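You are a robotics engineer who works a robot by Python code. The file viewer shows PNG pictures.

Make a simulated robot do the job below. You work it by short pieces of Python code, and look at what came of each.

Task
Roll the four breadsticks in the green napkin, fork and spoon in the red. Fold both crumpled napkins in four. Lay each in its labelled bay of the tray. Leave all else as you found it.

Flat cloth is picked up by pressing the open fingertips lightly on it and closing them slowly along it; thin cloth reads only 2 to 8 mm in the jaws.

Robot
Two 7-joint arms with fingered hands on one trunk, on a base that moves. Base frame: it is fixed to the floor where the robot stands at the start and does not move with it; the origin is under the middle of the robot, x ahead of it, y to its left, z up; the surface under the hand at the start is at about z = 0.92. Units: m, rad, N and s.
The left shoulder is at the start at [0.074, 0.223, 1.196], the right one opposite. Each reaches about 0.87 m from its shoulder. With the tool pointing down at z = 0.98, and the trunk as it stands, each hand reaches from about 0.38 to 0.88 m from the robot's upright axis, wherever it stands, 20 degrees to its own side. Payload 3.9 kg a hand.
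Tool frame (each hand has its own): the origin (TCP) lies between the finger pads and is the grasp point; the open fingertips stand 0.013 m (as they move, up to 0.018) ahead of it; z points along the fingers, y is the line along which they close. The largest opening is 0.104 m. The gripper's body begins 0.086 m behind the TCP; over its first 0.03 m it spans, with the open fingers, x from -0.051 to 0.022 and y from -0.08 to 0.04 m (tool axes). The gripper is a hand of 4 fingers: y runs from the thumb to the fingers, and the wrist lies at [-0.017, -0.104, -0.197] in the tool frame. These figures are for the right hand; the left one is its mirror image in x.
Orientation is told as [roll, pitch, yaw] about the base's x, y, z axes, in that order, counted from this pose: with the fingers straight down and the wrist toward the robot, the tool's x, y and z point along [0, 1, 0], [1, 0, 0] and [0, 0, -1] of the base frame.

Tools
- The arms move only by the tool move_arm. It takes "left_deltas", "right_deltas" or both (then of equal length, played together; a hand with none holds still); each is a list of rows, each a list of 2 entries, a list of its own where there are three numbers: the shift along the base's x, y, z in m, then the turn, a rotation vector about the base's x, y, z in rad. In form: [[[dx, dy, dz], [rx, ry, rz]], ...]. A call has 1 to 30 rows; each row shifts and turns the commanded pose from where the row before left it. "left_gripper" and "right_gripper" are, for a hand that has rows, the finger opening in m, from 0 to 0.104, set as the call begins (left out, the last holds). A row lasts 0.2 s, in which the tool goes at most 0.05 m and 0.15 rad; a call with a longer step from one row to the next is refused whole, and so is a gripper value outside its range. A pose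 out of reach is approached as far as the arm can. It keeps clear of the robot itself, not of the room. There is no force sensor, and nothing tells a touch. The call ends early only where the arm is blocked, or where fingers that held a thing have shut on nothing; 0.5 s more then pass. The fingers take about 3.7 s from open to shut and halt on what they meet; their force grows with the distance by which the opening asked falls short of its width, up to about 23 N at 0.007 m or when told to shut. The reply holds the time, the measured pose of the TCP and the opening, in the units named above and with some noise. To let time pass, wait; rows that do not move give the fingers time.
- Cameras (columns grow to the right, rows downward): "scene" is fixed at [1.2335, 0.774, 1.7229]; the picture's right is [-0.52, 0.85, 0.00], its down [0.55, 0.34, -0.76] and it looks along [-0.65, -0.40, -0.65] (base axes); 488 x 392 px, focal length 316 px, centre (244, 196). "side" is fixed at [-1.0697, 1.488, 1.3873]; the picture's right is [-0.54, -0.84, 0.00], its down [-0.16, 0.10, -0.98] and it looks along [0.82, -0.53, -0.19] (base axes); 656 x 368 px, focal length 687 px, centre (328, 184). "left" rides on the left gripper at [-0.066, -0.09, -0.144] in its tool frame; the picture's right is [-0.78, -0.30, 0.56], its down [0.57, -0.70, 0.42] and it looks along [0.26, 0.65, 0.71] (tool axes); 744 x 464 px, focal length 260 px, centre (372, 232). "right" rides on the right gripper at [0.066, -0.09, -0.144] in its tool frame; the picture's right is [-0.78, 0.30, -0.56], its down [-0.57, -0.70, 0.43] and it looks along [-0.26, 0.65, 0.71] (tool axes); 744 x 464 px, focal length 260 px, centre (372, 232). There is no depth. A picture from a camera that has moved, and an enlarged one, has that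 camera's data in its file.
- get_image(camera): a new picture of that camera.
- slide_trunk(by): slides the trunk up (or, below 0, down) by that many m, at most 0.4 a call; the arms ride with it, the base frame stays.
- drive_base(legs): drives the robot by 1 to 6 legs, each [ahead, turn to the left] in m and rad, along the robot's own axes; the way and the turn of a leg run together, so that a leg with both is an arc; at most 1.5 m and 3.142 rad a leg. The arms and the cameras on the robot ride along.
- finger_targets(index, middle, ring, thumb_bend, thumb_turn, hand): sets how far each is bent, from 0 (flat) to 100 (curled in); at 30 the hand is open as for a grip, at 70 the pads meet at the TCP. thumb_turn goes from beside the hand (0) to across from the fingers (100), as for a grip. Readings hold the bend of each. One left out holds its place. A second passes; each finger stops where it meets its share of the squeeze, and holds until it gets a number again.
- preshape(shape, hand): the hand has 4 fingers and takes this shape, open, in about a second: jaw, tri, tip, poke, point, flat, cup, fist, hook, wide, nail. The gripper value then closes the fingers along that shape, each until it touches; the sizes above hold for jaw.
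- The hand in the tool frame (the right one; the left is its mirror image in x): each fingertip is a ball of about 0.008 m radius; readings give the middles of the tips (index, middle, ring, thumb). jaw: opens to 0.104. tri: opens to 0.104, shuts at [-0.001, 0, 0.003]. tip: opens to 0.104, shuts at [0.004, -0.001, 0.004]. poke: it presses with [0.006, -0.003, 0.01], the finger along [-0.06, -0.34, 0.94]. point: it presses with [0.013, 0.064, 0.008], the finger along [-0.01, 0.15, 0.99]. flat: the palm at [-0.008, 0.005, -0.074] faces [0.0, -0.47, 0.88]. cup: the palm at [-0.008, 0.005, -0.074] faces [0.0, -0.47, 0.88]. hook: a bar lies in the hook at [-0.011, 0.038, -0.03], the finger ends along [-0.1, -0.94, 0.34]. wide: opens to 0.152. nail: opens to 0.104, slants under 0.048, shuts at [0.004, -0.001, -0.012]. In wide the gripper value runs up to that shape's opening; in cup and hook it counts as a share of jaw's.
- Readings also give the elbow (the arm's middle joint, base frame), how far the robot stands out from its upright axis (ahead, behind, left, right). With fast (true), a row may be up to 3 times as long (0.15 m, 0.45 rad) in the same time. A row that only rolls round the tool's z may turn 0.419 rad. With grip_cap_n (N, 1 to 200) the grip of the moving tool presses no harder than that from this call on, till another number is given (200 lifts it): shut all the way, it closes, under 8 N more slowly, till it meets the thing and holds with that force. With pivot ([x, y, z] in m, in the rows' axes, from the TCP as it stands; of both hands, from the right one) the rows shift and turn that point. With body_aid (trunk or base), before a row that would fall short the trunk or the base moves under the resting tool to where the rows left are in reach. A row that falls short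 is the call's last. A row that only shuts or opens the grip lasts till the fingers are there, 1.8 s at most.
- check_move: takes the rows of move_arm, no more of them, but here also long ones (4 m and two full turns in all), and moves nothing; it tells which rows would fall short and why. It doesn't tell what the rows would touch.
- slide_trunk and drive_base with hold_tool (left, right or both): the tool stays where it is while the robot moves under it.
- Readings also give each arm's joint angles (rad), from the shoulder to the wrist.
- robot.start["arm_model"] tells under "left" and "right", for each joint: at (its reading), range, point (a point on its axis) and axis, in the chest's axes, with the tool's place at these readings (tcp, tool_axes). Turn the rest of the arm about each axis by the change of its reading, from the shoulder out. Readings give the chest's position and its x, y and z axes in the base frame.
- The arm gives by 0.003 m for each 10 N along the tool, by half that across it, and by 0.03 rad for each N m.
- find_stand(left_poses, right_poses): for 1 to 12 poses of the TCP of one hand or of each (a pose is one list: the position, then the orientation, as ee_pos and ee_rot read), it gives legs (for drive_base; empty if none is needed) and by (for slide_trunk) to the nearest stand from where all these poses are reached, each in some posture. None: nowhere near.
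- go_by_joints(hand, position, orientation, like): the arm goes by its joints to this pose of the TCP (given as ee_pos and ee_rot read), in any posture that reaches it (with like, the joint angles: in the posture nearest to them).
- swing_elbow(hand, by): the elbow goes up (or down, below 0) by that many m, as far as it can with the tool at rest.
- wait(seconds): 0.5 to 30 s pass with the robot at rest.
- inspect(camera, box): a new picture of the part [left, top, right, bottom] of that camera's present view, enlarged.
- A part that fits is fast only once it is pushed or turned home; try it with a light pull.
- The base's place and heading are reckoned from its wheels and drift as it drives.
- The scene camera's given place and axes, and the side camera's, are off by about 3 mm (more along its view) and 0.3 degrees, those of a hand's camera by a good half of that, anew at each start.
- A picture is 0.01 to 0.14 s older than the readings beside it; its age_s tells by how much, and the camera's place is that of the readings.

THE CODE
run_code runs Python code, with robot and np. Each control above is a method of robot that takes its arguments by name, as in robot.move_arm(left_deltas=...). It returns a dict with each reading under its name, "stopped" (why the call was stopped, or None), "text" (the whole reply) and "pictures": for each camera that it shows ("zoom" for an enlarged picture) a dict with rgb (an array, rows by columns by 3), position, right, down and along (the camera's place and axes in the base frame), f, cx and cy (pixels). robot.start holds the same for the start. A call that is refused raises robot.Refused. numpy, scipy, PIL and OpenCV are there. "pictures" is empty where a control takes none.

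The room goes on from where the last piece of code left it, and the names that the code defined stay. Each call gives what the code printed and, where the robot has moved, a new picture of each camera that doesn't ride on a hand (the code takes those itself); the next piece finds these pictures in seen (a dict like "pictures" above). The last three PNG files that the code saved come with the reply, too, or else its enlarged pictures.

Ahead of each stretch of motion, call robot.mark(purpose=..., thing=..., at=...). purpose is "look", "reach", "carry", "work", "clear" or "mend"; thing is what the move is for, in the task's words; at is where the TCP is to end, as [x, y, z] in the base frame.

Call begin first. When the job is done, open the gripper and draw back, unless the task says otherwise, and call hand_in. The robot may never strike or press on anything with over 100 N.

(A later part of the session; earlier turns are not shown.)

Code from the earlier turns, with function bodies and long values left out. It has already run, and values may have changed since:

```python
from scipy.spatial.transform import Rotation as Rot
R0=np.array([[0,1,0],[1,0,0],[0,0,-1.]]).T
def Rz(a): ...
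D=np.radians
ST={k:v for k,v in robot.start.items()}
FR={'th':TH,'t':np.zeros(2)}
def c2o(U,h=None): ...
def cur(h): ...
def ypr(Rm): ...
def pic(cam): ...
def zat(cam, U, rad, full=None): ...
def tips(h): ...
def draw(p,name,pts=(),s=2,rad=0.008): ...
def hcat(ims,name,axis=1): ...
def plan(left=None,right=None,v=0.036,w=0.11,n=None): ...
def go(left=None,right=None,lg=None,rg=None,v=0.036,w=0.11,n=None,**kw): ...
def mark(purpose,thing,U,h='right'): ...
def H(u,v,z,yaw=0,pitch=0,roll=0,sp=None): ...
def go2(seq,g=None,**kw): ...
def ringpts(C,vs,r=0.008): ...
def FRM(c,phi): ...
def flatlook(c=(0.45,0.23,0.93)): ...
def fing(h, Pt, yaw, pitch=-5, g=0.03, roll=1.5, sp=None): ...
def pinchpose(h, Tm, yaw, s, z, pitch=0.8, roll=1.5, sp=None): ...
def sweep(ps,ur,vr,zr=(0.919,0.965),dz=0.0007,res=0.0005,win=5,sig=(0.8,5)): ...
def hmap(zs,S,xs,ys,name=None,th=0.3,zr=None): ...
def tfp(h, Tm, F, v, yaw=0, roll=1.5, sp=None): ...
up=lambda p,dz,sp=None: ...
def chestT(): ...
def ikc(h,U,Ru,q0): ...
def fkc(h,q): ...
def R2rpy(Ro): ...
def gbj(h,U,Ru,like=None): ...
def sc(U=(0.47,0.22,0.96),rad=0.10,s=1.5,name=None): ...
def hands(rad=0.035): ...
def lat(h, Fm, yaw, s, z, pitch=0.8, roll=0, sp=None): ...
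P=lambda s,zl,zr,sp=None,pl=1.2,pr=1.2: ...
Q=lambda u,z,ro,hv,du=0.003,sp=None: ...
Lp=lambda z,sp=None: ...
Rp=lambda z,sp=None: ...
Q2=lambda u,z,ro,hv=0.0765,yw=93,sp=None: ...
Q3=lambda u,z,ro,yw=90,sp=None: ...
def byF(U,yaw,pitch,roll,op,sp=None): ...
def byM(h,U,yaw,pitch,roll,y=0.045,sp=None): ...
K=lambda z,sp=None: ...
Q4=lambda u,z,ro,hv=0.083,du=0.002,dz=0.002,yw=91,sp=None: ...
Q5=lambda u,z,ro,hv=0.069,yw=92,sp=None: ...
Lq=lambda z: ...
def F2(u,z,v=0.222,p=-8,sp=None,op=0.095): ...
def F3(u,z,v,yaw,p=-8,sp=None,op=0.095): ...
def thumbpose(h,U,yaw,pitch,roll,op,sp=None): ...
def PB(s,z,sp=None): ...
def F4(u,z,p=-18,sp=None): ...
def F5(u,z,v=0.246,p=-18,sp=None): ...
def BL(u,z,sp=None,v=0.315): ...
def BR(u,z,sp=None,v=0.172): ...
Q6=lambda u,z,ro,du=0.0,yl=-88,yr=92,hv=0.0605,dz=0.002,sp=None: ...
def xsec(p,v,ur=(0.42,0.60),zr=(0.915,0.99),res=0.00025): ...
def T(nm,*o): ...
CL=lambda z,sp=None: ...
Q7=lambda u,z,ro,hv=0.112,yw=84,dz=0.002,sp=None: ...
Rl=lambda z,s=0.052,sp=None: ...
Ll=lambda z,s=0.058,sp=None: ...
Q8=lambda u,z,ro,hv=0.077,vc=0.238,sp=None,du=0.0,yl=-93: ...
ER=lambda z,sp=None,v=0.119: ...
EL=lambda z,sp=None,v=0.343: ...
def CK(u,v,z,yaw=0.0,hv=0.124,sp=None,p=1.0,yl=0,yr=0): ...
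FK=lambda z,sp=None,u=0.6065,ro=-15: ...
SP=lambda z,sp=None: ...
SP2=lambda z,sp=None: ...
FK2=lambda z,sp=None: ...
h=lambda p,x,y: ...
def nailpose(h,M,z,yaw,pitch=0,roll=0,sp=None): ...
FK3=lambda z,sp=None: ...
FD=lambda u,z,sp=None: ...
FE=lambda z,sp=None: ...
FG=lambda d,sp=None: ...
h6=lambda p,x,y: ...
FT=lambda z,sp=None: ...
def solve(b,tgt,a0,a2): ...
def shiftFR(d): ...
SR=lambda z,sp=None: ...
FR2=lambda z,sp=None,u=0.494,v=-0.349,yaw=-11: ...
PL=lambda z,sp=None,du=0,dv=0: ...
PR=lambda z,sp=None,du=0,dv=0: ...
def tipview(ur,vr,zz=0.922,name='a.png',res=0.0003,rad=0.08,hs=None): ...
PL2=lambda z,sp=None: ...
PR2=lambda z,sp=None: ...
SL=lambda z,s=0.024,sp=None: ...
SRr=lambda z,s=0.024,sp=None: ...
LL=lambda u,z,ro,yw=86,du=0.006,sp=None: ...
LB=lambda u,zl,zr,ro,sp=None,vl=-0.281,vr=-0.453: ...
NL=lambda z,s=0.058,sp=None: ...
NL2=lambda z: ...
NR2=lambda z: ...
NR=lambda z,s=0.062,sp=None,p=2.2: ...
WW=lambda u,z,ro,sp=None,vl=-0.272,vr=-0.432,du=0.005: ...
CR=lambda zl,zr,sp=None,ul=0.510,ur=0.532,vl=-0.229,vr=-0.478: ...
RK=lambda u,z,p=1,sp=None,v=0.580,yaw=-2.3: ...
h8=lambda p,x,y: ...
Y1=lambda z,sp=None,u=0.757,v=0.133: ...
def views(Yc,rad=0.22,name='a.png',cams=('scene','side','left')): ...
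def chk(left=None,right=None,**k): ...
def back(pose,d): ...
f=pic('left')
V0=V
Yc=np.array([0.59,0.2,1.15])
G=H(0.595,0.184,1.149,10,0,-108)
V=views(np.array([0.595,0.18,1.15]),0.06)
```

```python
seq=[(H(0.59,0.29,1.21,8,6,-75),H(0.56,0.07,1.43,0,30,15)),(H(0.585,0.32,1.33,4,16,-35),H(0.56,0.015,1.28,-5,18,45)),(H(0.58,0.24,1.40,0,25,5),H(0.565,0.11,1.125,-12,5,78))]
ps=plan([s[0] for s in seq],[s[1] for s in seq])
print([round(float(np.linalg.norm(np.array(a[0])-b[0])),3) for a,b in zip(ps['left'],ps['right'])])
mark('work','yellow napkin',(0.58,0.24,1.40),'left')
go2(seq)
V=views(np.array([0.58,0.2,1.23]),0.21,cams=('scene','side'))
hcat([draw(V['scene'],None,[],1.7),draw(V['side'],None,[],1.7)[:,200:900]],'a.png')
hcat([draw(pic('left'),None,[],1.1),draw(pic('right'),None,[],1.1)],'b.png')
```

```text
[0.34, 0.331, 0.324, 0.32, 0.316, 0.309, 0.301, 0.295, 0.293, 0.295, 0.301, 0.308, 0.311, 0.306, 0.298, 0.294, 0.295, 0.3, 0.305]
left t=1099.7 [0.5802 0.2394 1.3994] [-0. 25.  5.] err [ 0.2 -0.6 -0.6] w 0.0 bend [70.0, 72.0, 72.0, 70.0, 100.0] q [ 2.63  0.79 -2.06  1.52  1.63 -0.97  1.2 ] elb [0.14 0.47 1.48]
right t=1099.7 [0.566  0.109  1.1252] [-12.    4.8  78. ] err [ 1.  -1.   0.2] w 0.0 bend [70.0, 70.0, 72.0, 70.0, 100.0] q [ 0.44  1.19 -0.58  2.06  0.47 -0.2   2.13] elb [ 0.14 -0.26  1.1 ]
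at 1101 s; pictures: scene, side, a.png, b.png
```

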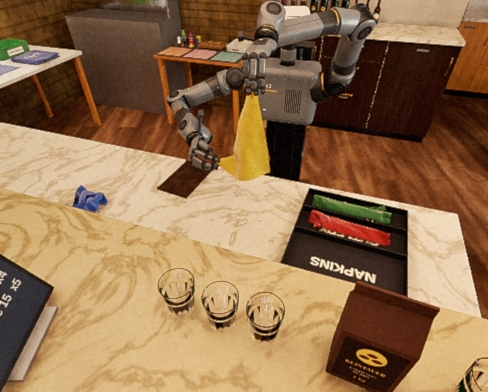

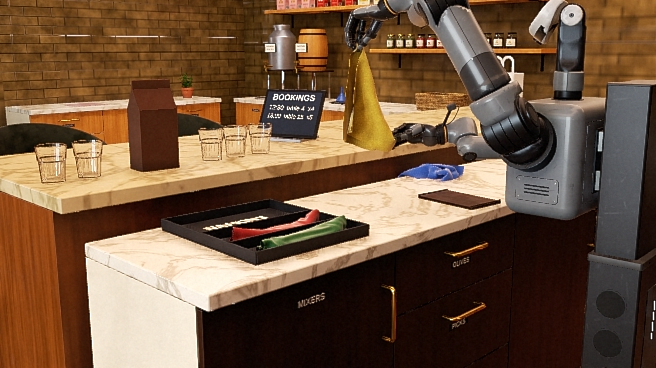

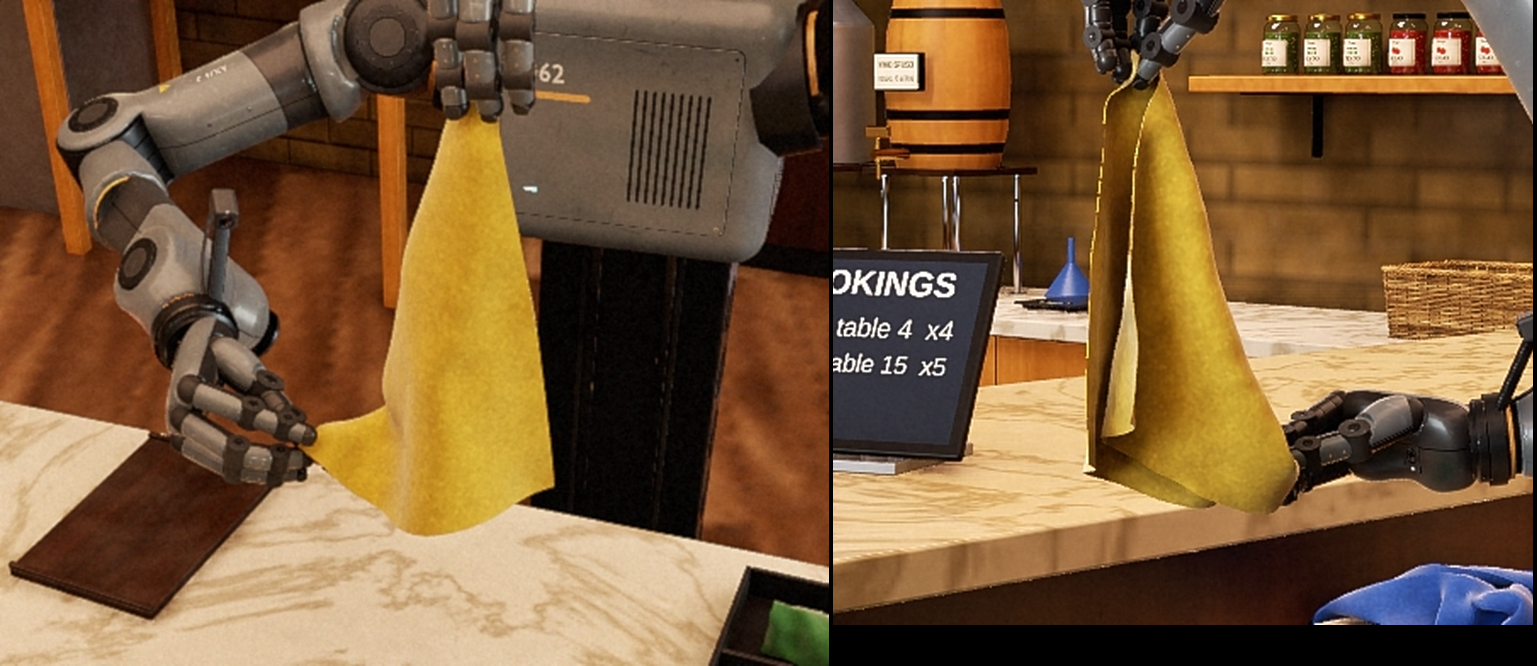

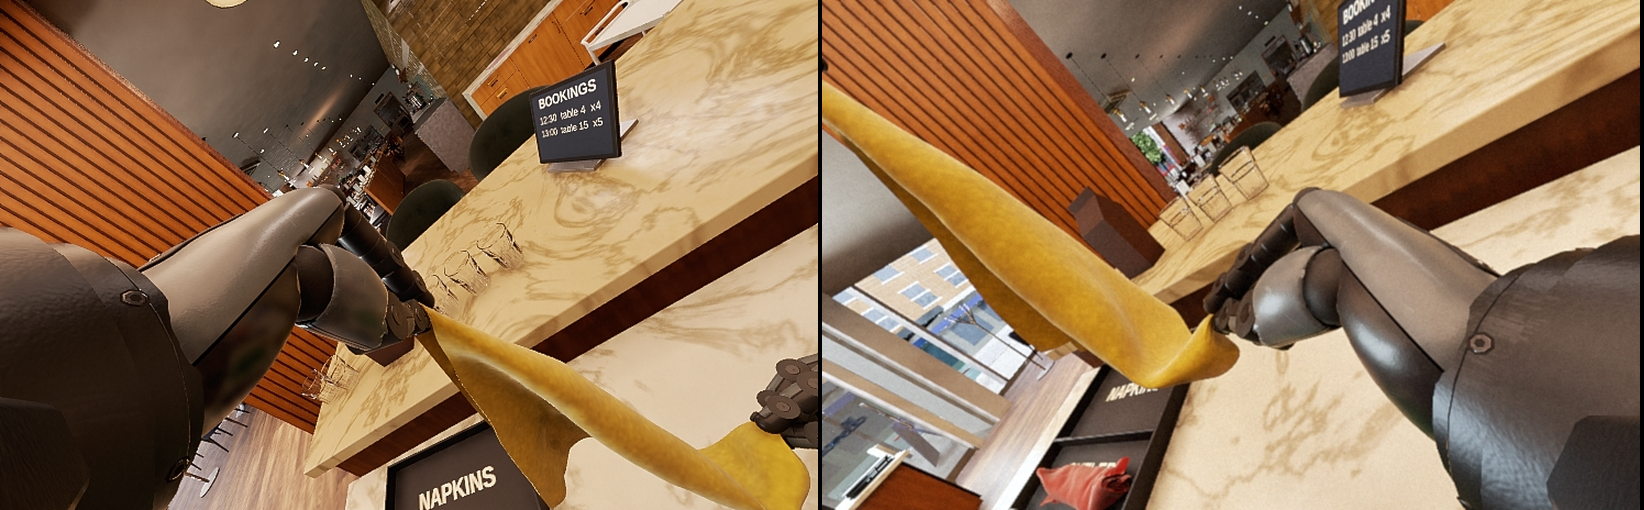

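```python
mark('clear','yellow napkin',(0.53,0.08,1.135),'right')
go(None,[H(0.565,0.11,1.125,-12,5,78,0.5),H(0.56,0.105,1.127,-14,5,79),H(0.53,0.08,1.135,-22,2,84)],rg=0.05,n=9)
V=views(np.array([0.58,0.2,1.21]),0.21,cams=('scene','side'))
hcat([draw(V['scene'],None,[],1.7),draw(V['side'],None,[],1.7)[:,200:900]],'a.png')
hcat([draw(pic('left'),None,[],1.1),draw(pic('right'),None,[],1.1)],'b.png')
```

```text
right t=1103.8 [0.5302 0.0783 1.1349] [-21.8   2.1  83.9] err [ 0.2 -1.7 -0.1] w 0.0503 bend [51.0, 51.0, 51.0, 50.0, 100.0] q [ 0.12  1.03 -0.3   2.23  0.25 -0.37  2.26] elb [ 0.08 -0.25  1.04]
at 1105 s; pictures: scene, side, a.png, b.png
```

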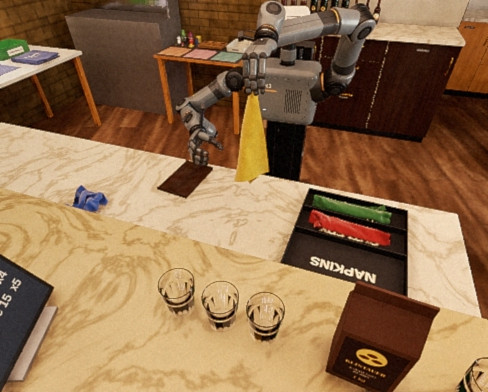

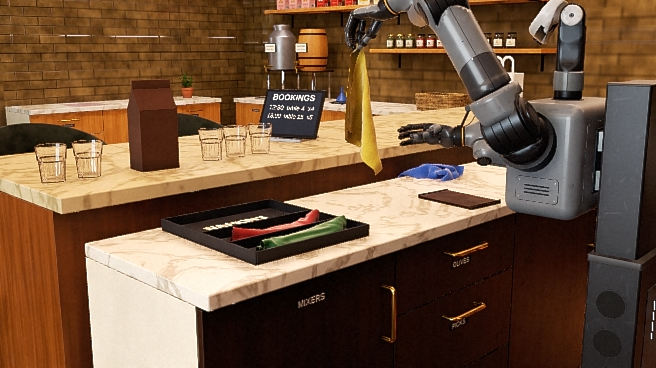

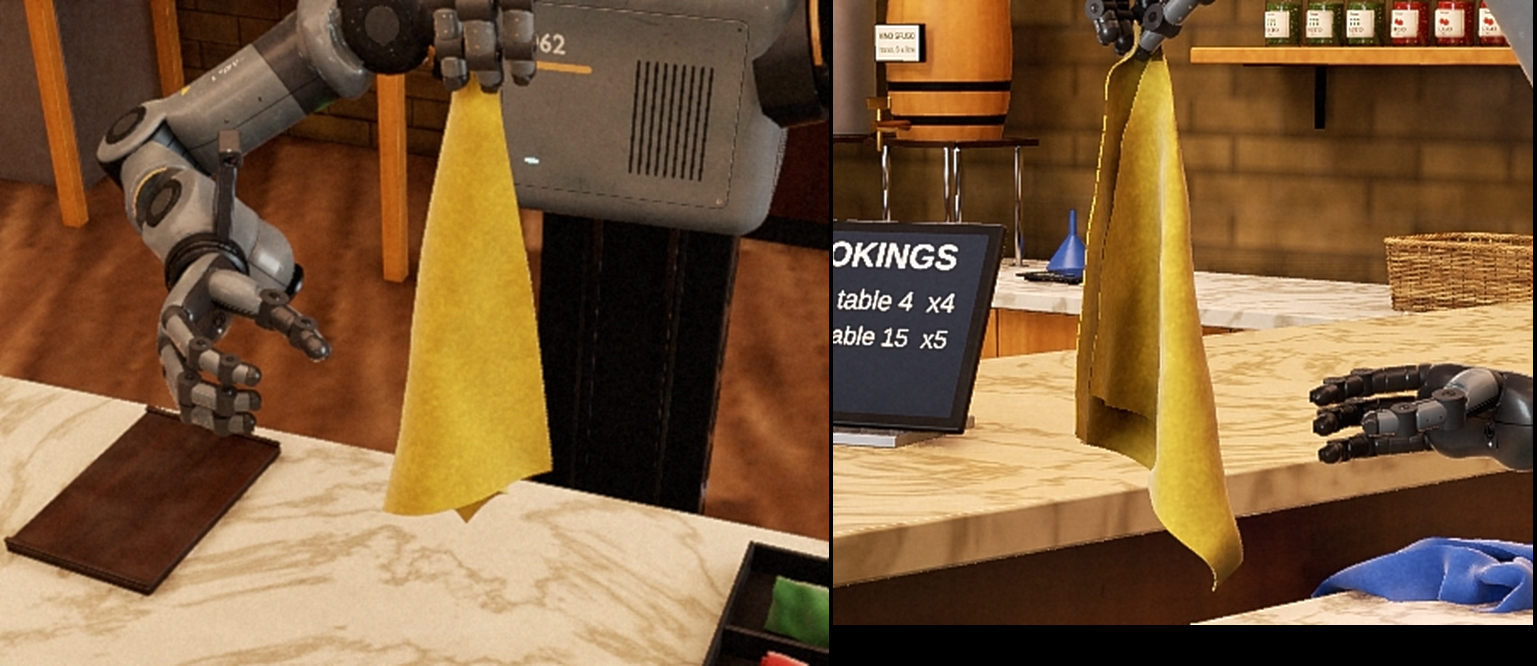

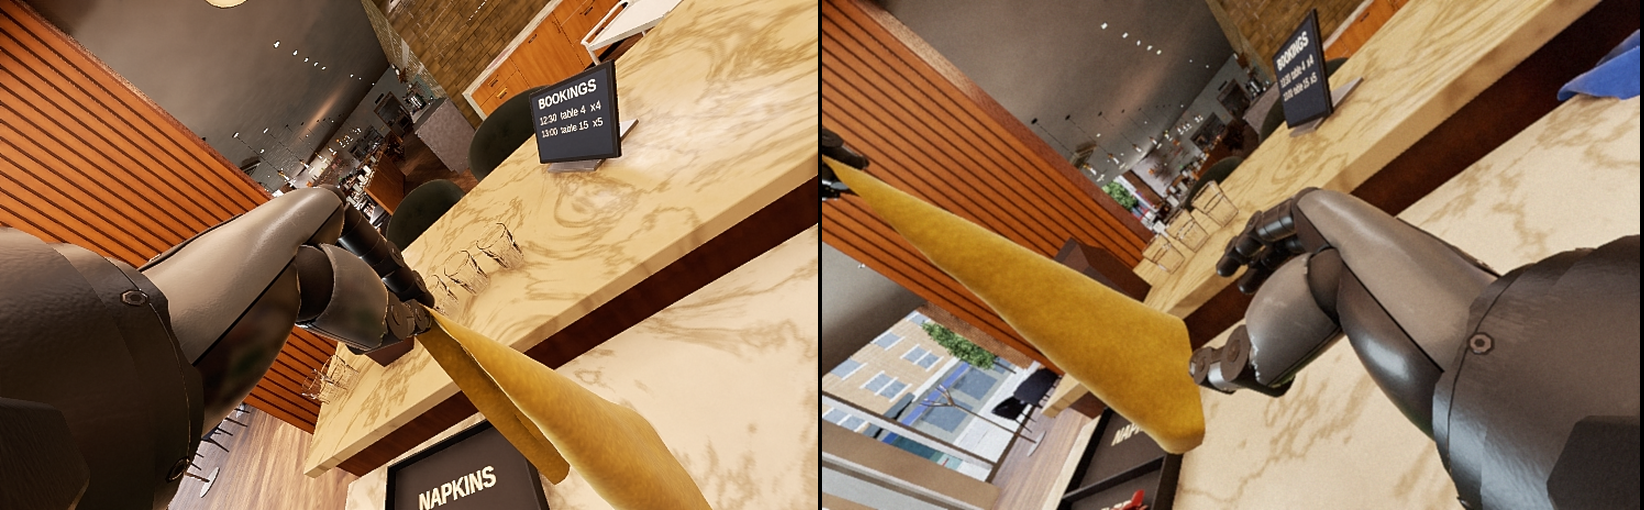

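```python
V=views(np.array([0.58,0.24,1.14]),0.12,cams=('scene','side'))
hcat([draw(V['scene'],None,[],1.7),draw(V['side'],None,[],1.7)[:,200:900]],'a.png')
print(ST["left joints allow a turn about the tool's z of"],ST["right joints allow a turn about the tool's z of"])
am=robot.start['arm_model']['left']; print(am if not isinstance(am,dict) else {k:am[k] for k in am})
for (u,v,z,yaw,p) in [(0.52,0.25,1.36,-90,25),(0.5,0.25,1.35,-120,15),(0.48,0.27,1.35,-135,10),(0.46,0.3,1.35,-150,0),(0.48,0.27,1.35,-135,30)]:
    print(u,v,z,yaw,p,chk([H((u+0.58)/2,0.25,1.38,yaw/2,(25+p)/2),H(u,v,z,yaw,p)]).split('\n')[0])
```

```text
[1.571, -1.047] [2.618, -6.283]
{'at': [0.21555, 1.36904, 0.13212, 2.27678, 1.20061, -1.48091, 0.73356], 'range': [[-1.15192, 2.96706], [-0.40143, 2.56563], [-2.56563, 2.56563], [0.03491, 2.51327], [-2.86234, 2.86234], [-2.00713, 2.00713], [-3.00197, 3.00197]], 'point': [[0.0698, 0.1535, 0.0001], [0.0742, 0.2229, 0.0005], [0.0831, 0.3076, -0.0159], [0.1321, 0.5042, -0.0445], [0.2237, 0.4536, -0.0017], [0.4072, 0.3466, 0.1095], [0.4402, 0.3467, 0.0654]], 'axis': [[0.0, -0.9553, -0.2956], [0.9768, -0.0632, 0.2044], [-0.1029, -0.9764, 0.1897], [0.3147, -0.2129, -0.925], [-0.6513, 0.6604, -0.3736], [-0.5298, -0.7483, -0.3992], [-0.5994, -0.0025, 0.8004]], 'slides': [False, False, False, False, False, False, False], 'tcp': [0.5112, 0.33, -0.0873], 'tool_axes': [[-0.0082, 1.0, -0.003], [1.0, 0.0082, -0.003], [-0.0029, -0.003, -1.0]]}
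0.52 0.25 1.36 -90 25 every row is in reach
0.5 0.25 1.35 -120 15 left hand would fall short: row 18, 19 (row 18: joint 6 at its end (1 is at the shoulder); short by 0.001 m and 0.052 rad; the last pose is in reach with the trunk moved by 0.05 m; with body_aid the robot looks for a place from which the rows are in reach)
0.48 0.27 1.35 -135 10 left hand would fall short: row 18, 19, 20, 21 (row 18: joint 6 at its end (1 is at the shoulder); short by 0.005 m and 0.122 rad; the last pose is in reach with the trunk moved by 0.2 m; with body_aid the robot looks for a place from which the rows are in reach)
0.46 0.3 1.35 -150 0 left hand would fall short: row 19, 20, 21, 22, 23, 24 (row 19: joint 6 at its end (1 is at the shoulder); short by 0.007 m and 0.122 rad; the last pose is in reach with the trunk moved by 0.15 m; with body_aid the robot looks for a place from which the rows are in reach)
0.48 0.27 1.35 -135 30 left hand would fall short: row 19, 20, 21 (row 19: joint 6 at its end (1 is at the shoulder); short by 0.005 m and 0.105 rad; the last pose is in reach with the trunk moved by 0.2 m; with body_aid the robot looks for a place from which the rows are in reach)
at 1105 s; pictures: scene, side, a.png
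```

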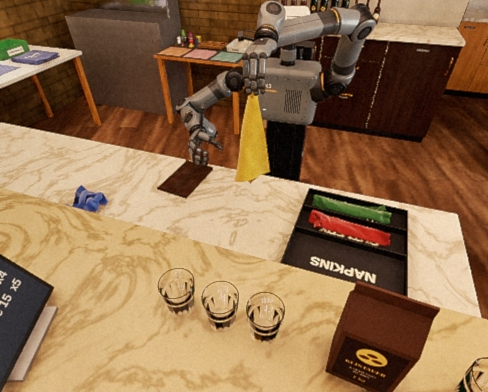

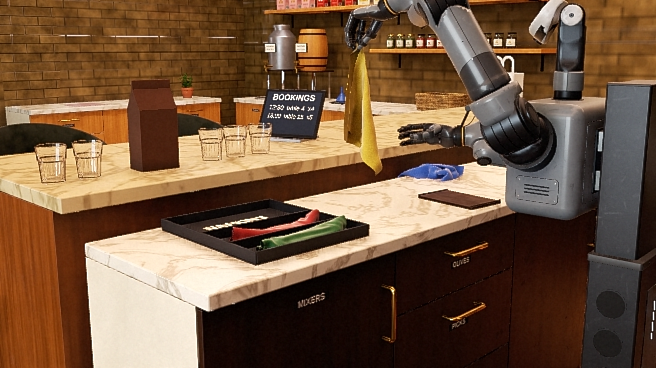

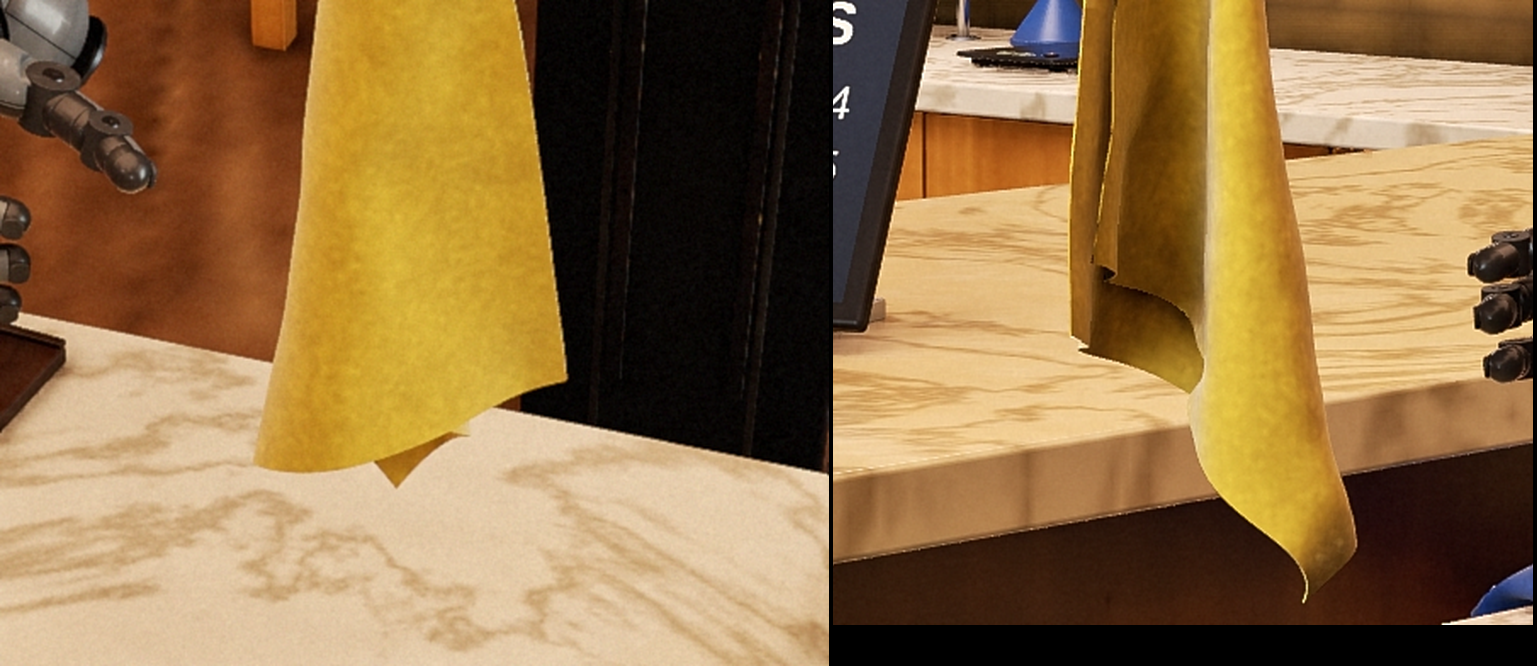

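```python
S,E=V['scene'],V['side']
def sd(x,y,s=1.7,x0=833,c=200): return ((x-x0+c)/s,y/s)
C_=T('C',(S,567/1.7,380/1.7),(E,*sd(1071,335)))
T('A',(S,397/1.7,488/1.7),(E,*sd(1304,603)))
T('lobe',(S,470/1.7,436/1.7),(E,*sd(1190,410)))
T('mid',(S,430/1.7,440/1.7),(E,*sd(1080,350)))
for (u,v,z,yaw,p) in [(0.50,0.24,1.38,-120,45),(0.5,0.24,1.38,-135,50),(0.48,0.24,1.38,-135,60),(0.48,0.24,1.38,-150,60),(0.48,0.24,1.38,-125,70)]:
    print(u,v,z,yaw,p,chk([H((u+0.58)/2,0.25,1.39,yaw/2,(25+p)/2),H(u,v,z,yaw,p)]).split('\n')[0])
for yaw in (10,25,40):
    print(yaw,chk(None,[H(0.55,0.12,1.11,yaw,0,100),H(0.53,0.2,1.125,yaw,0,100)]).split('\n')[0])
```

```text
C [0.5865 0.2993 1.1359] [0.4 0.4]
A [0.5372 0.2202 1.0299] [0.8 0.8]
lobe [0.5715 0.2566 1.0988] [7.3 7.3]
mid [0.6197 0.2591 1.1232] [0.5 0.5]
0.5 0.24 1.38 -120 45 left hand would fall short: row 19 (row 19: the arm is stretched; short by 0.003 m and 0.07 rad; the last pose is in reach with the trunk moved by 0.05 m; with body_aid the robot looks for a place from which the rows are in reach)
0.5 0.24 1.38 -135 50 left hand would fall short: row 19, 20, 21, 22 (row 19: the arm is stretched; short by 0.004 m and 0.105 rad; no clear posture reaches the last pose from here; it does with the base 0.1 m ahead and 0.0 to the left and the trunk moved by 0.15; with body_aid the robot looks for a place from which the rows are in reach)
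0.48 0.24 1.38 -135 60 left hand would fall short: row 20, 21, 22 (row 20: joint 6 at its end (1 is at the shoulder); short by 0.002 m and 0.052 rad; no clear posture reaches the last pose from here; it does with the base 0.1 m ahead and 0.0 to the left; it does with the tool turned by [-0.14, -0.227, 0.454] rad about the base axes; with body_aid the robot looks for a place from which the rows are in reach)
0.48 0.24 1.38 -150 60 left hand would fall short: row 19, 20, 21, 22, 23, 24 (row 19: the arm is stretched; short by 0.004 m and 0.105 rad; no clear posture reaches the last pose from here; it does with the base 0.1 m ahead and 0.0 to the left and the trunk moved by 0.15; with body_aid the robot looks for a place from which the rows are in reach)
0.48 0.24 1.38 -125 70 every row is in reach
10 every row is in reach
25 every row is in reach
40 every row is in reach
at 1105 s; pictures: scene, side
```

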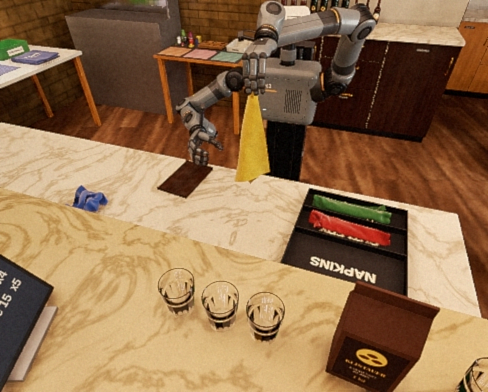

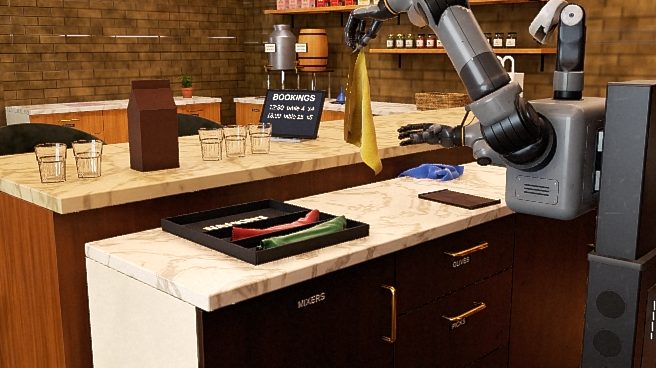

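```python
seq=[(H(0.53,0.245,1.39,-62,47,2),H(0.54,0.075,1.12,5,1,92)),(H(0.47,0.23,1.38,-125,70,0),H(0.555,0.10,1.095,35,0,100))]
mark('reach','yellow napkin second corner',(0.52,0.19,1.125),'right')
go2(seq)
robot.wait(seconds=1.0)
def look2(U,rad,name='a.png',pts=()):
    V=views(np.array(U),rad,cams=('scene','side'))
    hcat([draw(V['scene'],None,pts,1.7),draw(V['side'],None,pts,1.7)[:,200:900]],name); return V
V=look2([0.48,0.2,1.2],0.2)
fl,fr=pic('left'),pic('right')
hcat([draw(fl,None,[],1.1),draw(fr,None,[],1.1)],'b.png')
```

```text
left t=1109.9 [0.4705 0.2289 1.3792] [-124.3   70.2   -0.5] err [ 0.5 -1.1 -0.8] w 0.0 bend [71.0, 71.0, 72.0, 70.0, 100.0] q [ 1.45  0.38 -0.03  0.78  2.52 -1.74 -0.81] elb [0.3  0.47 1.21]
right t=1109.9 [0.5561 0.0991 1.0951] [35.4  0.1 99.8] err [ 1.1 -0.9  0.1] w 0.0505 bend [51.0, 51.0, 51.0, 50.0, 100.0] q [ 1.    0.97 -1.32  1.09  0.25  1.27  2.76] elb [ 0.25 -0.18  1.13]
at 1112 s; pictures: scene, side, a.png, b.png
```

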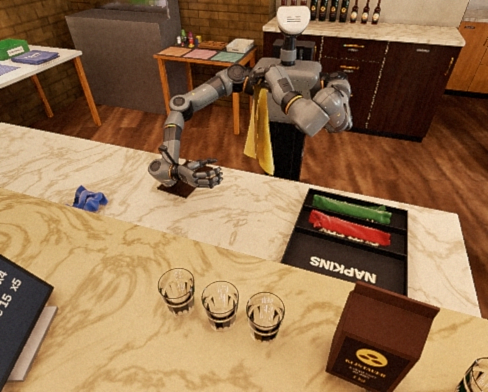

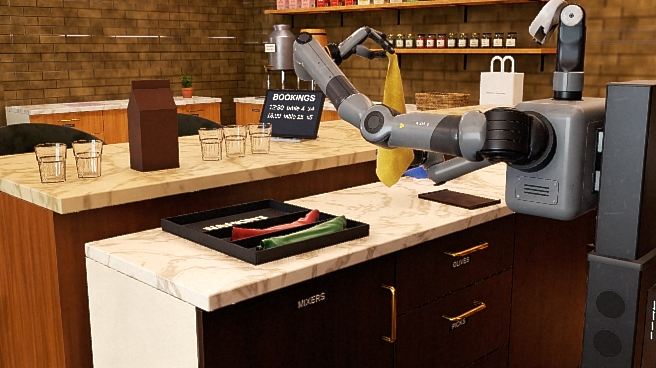

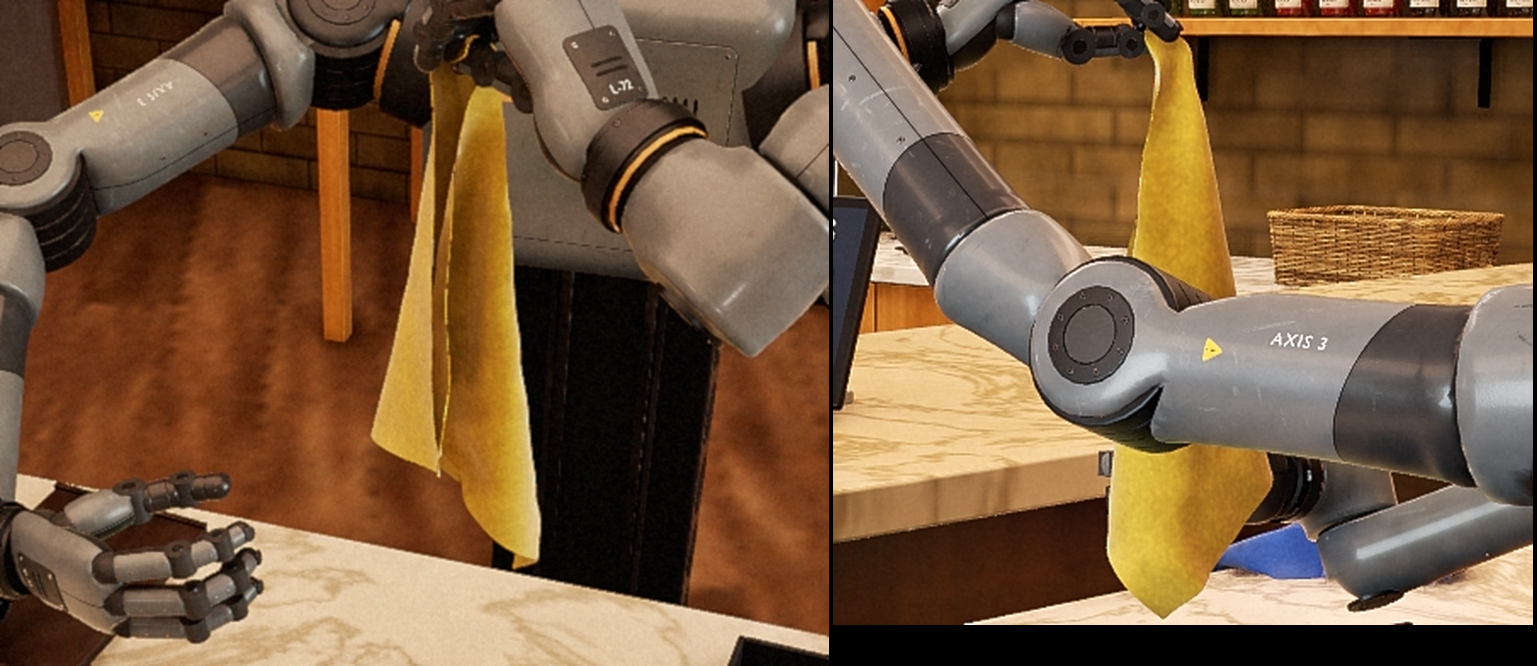

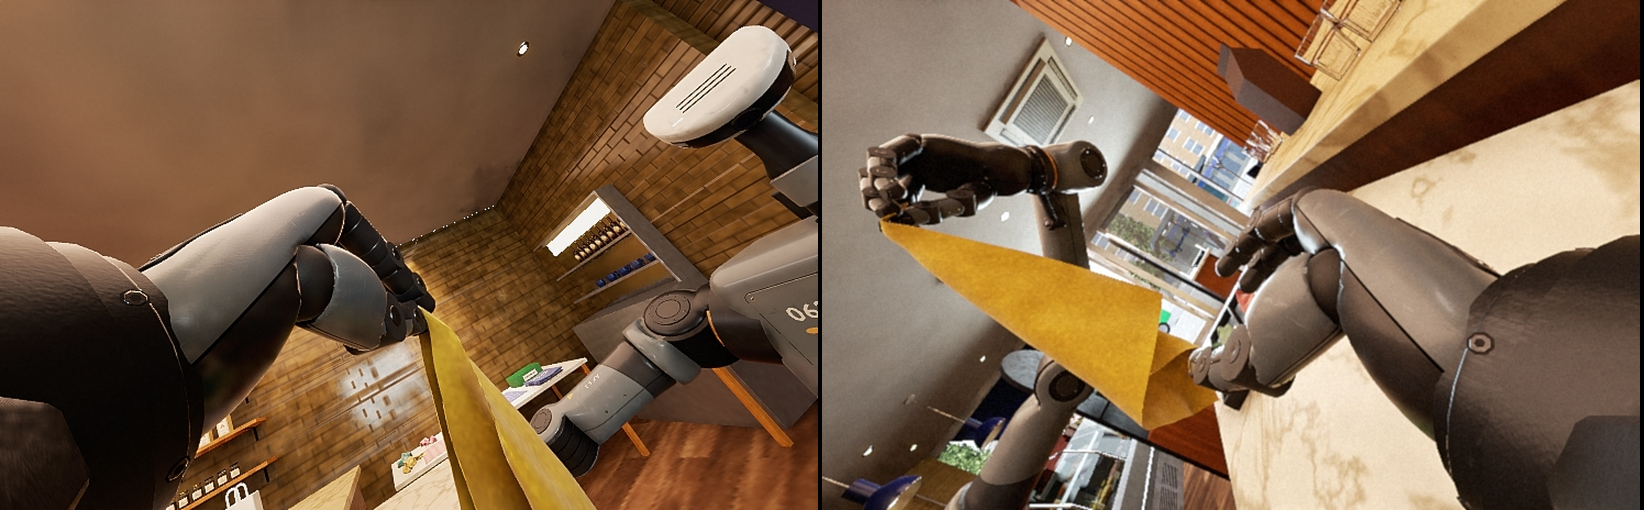

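```python
S=V['scene']
C_=T('C',(S,438/1.7,478/1.7),(fr,(1161-822)/1.1,293/1.1))
T('fold',(S,372/1.7,440/1.7),(fr,(1143-822)/1.1,428/1.1))
Zs=zat('scene',C_+[-0.02,0,0.01],0.06); Zr=zat('right',C_+[-0.02,0,0.01],0.06,fr)
hcat([draw(Zs,None,[],1.6),draw(Zr,None,[],1.3)],'a.png')
```

```text
C [0.532  0.2324 1.1378] [2. 2.]
fold [0.4434 0.1587 1.0965] [2.4 2.4]
at 1112 s; pictures: a.png
```

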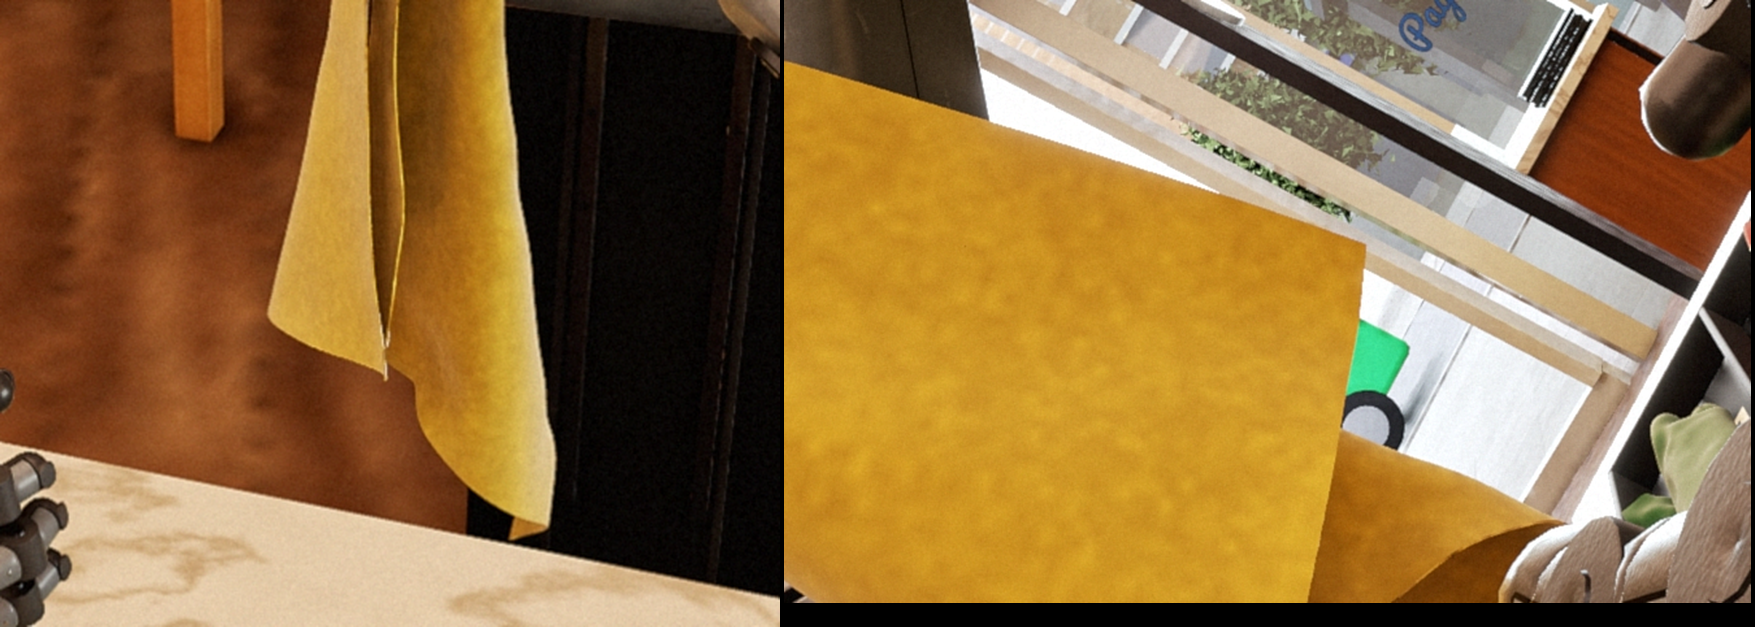

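```python
for (u,v,z,yaw,p) in [(0.47,0.25,1.35,-150,5),(0.47,0.25,1.35,-165,0),(0.45,0.27,1.35,-160,10),(0.45,0.27,1.35,-175,0)]:
    print(u,v,z,yaw,p,chk([H(u,v,z,yaw,p)]).split('\n')[0])
def ee(h,pose):
    return [float(x) for x in c2o(pose[0],h)]+[float(x) for x in Rot.from_matrix(Rz(FR['th'])@pose[1]@R0.T).as_euler('xyz')]
# emulate a raised trunk by lowering the targets
for dz in (0.15,0.2,0.25):
  for (u,v,z,yaw,p) in [(0.47,0.25,1.35,-150,5),(0.47,0.25,1.35,-165,0),(0.45,0.27,1.35,-160,10),(0.45,0.27,1.35,-175,0)]:
    print(dz,u,v,z,yaw,p,chk([H(0.47,0.23,1.38-dz,-125,70),H(u,v,z-dz,yaw,p)],[H(0.555,0.10,1.095-dz,35,0,100),H(0.52,0.2,1.095-dz,35,0,100)]).split('\n')[0][:150])
```

```text
0.47 0.25 1.35 -150 5 left hand would fall short: row 3, 4, 5, 6, 7, 8, 9, 10 (row 3: joint 6 at its end (1 is at the shoulder); short by 0.002 m and 0.087 rad; the last pose is in reach with the trunk moved by 0.25 m; with body_aid the robot looks for a place from which the rows are in reach)
0.47 0.25 1.35 -165 0 left hand would fall short: row 3, 4, 5, 6, 7, 8, 9, 10, 11, 12 (row 3: joint 6 at its end (1 is at the shoulder); short by 0.002 m and 0.087 rad; the last pose is in reach with the trunk moved by 0.25 m; with body_aid the robot looks for a place from which the rows are in reach)
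0.45 0.27 1.35 -160 10 left hand would fall short: row 3, 4, 5, 6, 7, 8, 9, 10 (row 3: joint 6 at its end (1 is at the shoulder); short by 0.003 m and 0.087 rad; the last pose is in reach with the trunk moved by 0.25 m; with body_aid the robot looks for a place from which the rows are in reach)
0.45 0.27 1.35 -175 0 left hand would fall short: row 3, 4, 5, 6, 7, 8, 9, 10, 11, 12, 13 (row 3: joint 6 at its end (1 is at the shoulder); short by 0.002 m and 0.07 rad; the last pose is in reach with the trunk moved by 0.2 m; with body_aid the robot looks for a place from which the rows are in reach)
0.15 0.47 0.25 1.35 -150 5 left hand would fall short: row 11, 12, 13, 14, 15 (row 11: joint 5, 6 at its end (1 is at the shoulder); short by 0.003 m and 0.087 rad; another post
0.15 0.47 0.25 1.35 -165 0 left hand would fall short: row 10, 11, 12, 13, 14, 15, 16, 17, 18 (row 10: joint 5, 6 at its end (1 is at the shoulder); short by 0.004 m and 0.122 r
0.15 0.45 0.27 1.35 -160 10 left hand would fall short: row 10, 11, 12, 13, 14, 15, 16 (row 10: joint 5, 6 at its end (1 is at the shoulder); short by 0.004 m and 0.122 rad; the 
0.15 0.45 0.27 1.35 -175 0 left hand would fall short: row 9, 10, 11, 12, 13, 14, 15, 16, 17, 18 (row 9: joint 5, 6 at its end (1 is at the shoulder); short by 0.002 m and 0.052
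0.2 0.47 0.25 1.35 -150 5 right hand would fall short: row 4, 5, 6 (row 4: the arm is stretched; short by 0.007 m and 0.0 rad; another posture of the arm reaches the last pose;
0.2 0.47 0.25 1.35 -165 0 left hand would fall short: row 11, 12, 13, 14, 15, 16, 17, 18, 19 (row 11: joint 5, 6 at its end (1 is at the shoulder); short by 0.002 m and 0.087 r
0.2 0.45 0.27 1.35 -160 10 left hand would fall short: row 11, 12, 13, 14, 15, 16, 17 (row 11: joint 5, 6 at its end (1 is at the shoulder); short by 0.006 m and 0.14 rad; anoth
0.2 0.45 0.27 1.35 -175 0 left hand would fall short: row 11, 12, 13, 14, 15, 16, 17, 18, 19, 20 (row 11: joint 5, 6 at its end (1 is at the shoulder); short by 0.004 m and 0.1
0.25 0.47 0.25 1.35 -150 5 right hand would fall short: row 5, 6, 7 (row 5: the arm is stretched; short by 0.039 m and 0.0 rad; the last pose is in reach with the trunk moved by
0.25 0.47 0.25 1.35 -165 0 left hand would fall short: row 13, 14, 15, 16, 17, 18 (row 13: joint 6 at its end (1 is at the shoulder); short by 0.004 m and 0.122 rad; another pos
0.25 0.45 0.27 1.35 -160 10 left hand would fall short: row 12, 13, 14, 15, 16, 17, 18 (row 12: joint 6 at its end (1 is at the shoulder); short by 0.004 m and 0.087 rad; another
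0.25 0.45 0.27 1.35 -175 0 left hand would fall short: row 12, 13, 14, 15, 16, 17, 18, 19, 20, 21 (row 12: joint 5, 6 at its end (1 is at the shoulder); short by 0.005 m and 0.1
at 1112 s; pictures: scene, side
```

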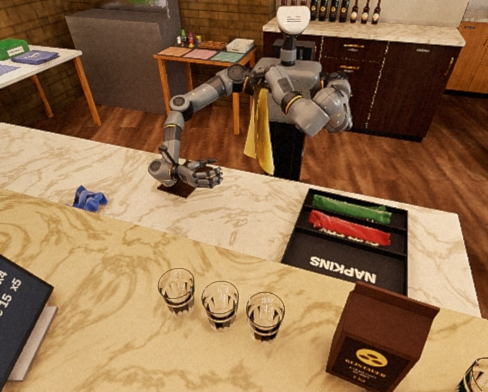

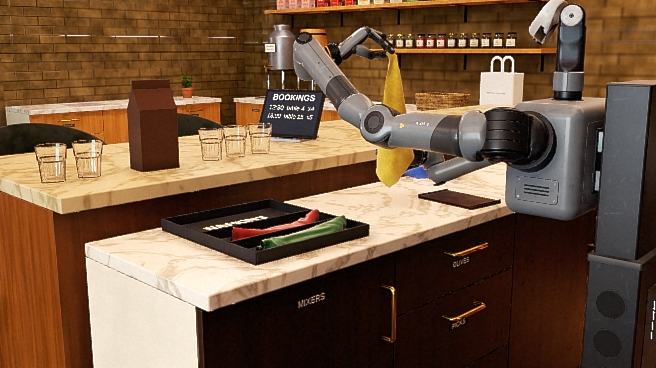

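```python
def slerp_pose(a,b,s):
    Ra=Rot.from_matrix(a[1]); d=(Rot.from_matrix(b[1])*Ra.inv()).as_rotvec()
    return (tuple(np.array(a[0])*(1-s)+np.array(b[0])*s),(Rot.from_rotvec(d*s)*Ra).as_matrix())
Lt=H(0.63,0.17,1.38,-70,0,105); Rt=H(0.52,0.06,1.11,-30,0,95)
a=cur('left')
for s in (0,.25,.5,.75,1):
    q=slerp_pose(a,Lt,s); dg=q[1]@np.array([-np.sin(D(72)),0,np.cos(D(72))])
    print(s,ypr(q[1]),'diag',np.round(dg,2),'thumb',np.round(-q[1][:,1],2))
print(chk([Lt],[Rt]))
mid=H(0.54,0.22,1.385,-100,25,35)
print(chk([mid,Lt],[H(0.535,0.06,1.10,0,0,97),Rt]))
```

```text
0 [-125.   70.    0.] diag [-0.95  0.31 -0.11] thumb [ 0.2   0.28 -0.94]
0.25 [-125.7   45.3   30.1] diag [-0.85 -0.04 -0.52] thumb [ 0.41  0.57 -0.71]
0.5 [-113.    22.9   52.3] diag [-0.45 -0.21 -0.87] thumb [ 0.36  0.85 -0.39]
0.75 [-93.9   6.5  76.9] diag [ 0.08 -0.12 -0.99] thumb [ 0.07  0.99 -0.11]
1 [-70.  -0. 105.] diag [ 0.51  0.19 -0.84] thumb [-0.34  0.94  0.  ]
every row is in reach
left fingertips at the last pose, as now bent (base frame): [[0.574, 0.307, 1.379], [0.571, 0.305, 1.396], [0.562, 0.301, 1.413], [0.567, 0.311, 1.387]]
right fingertips at the last pose, as now bent (base frame): [[0.509, 0.163, 1.124], [0.51, 0.164, 1.103], [0.509, 0.162, 1.082], [0.445, 0.182, 1.114]]
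every row is in reach
left fingertips at the last pose, as now bent (base frame): [[0.574, 0.307, 1.379], [0.571, 0.305, 1.397], [0.562, 0.301, 1.413], [0.567, 0.311, 1.387]]
right fingertips at the last pose, as now bent (base frame): [[0.509, 0.163, 1.124], [0.51, 0.164, 1.104], [0.509, 0.162, 1.082], [0.445, 0.182, 1.114]]
at 1112 s; pictures: scene, side
```

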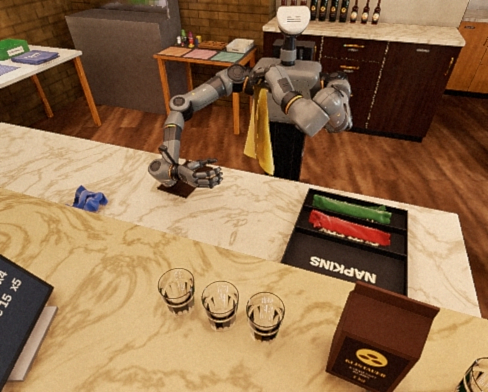

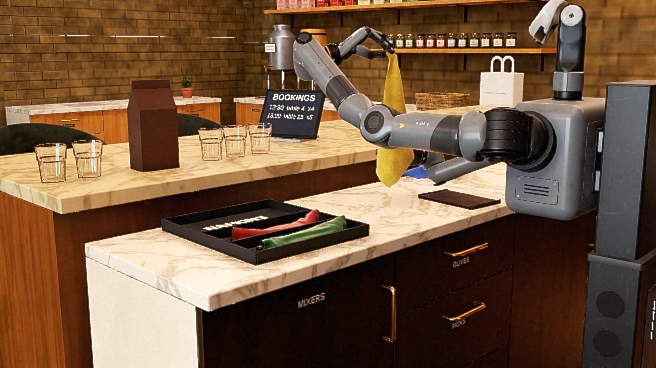

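```python
q=slerp_pose(cur('left'),Lt,0.78); q=((0.60,0.20,1.38),q[1])
go2([(q,H(0.525,0.055,1.105,-15,0,96))])
V=look2([0.59,0.19,1.2],0.2)
fl,fr=pic('left'),pic('right')
hcat([draw(fl,None,[],1.1),draw(fr,None,[],1.1)],'b.png')
```

```text
left t=1116.0 [0.5995 0.1988 1.3796] [-91.3   5.2  80.1] err [-0.5 -1.2 -0.4] w 0.0 bend [71.0, 71.0, 72.0, 70.0, 100.0] q [ 1.34  0.72 -0.65  1.81  0.78 -0.86 -0.71] elb [0.28 0.55 1.2 ]
right t=1116.0 [0.5261 0.0538 1.1048] [-14.5  -0.   96. ] err [ 1.1 -1.2 -0.2] w 0.0505 bend [51.0, 51.0, 51.0, 50.0, 100.0] q [ 0.02  1.01 -0.28  2.13  0.65 -0.02  1.95] elb [ 0.06 -0.25  1.03]
at 1117 s; pictures: scene, side, a.png, b.png
```

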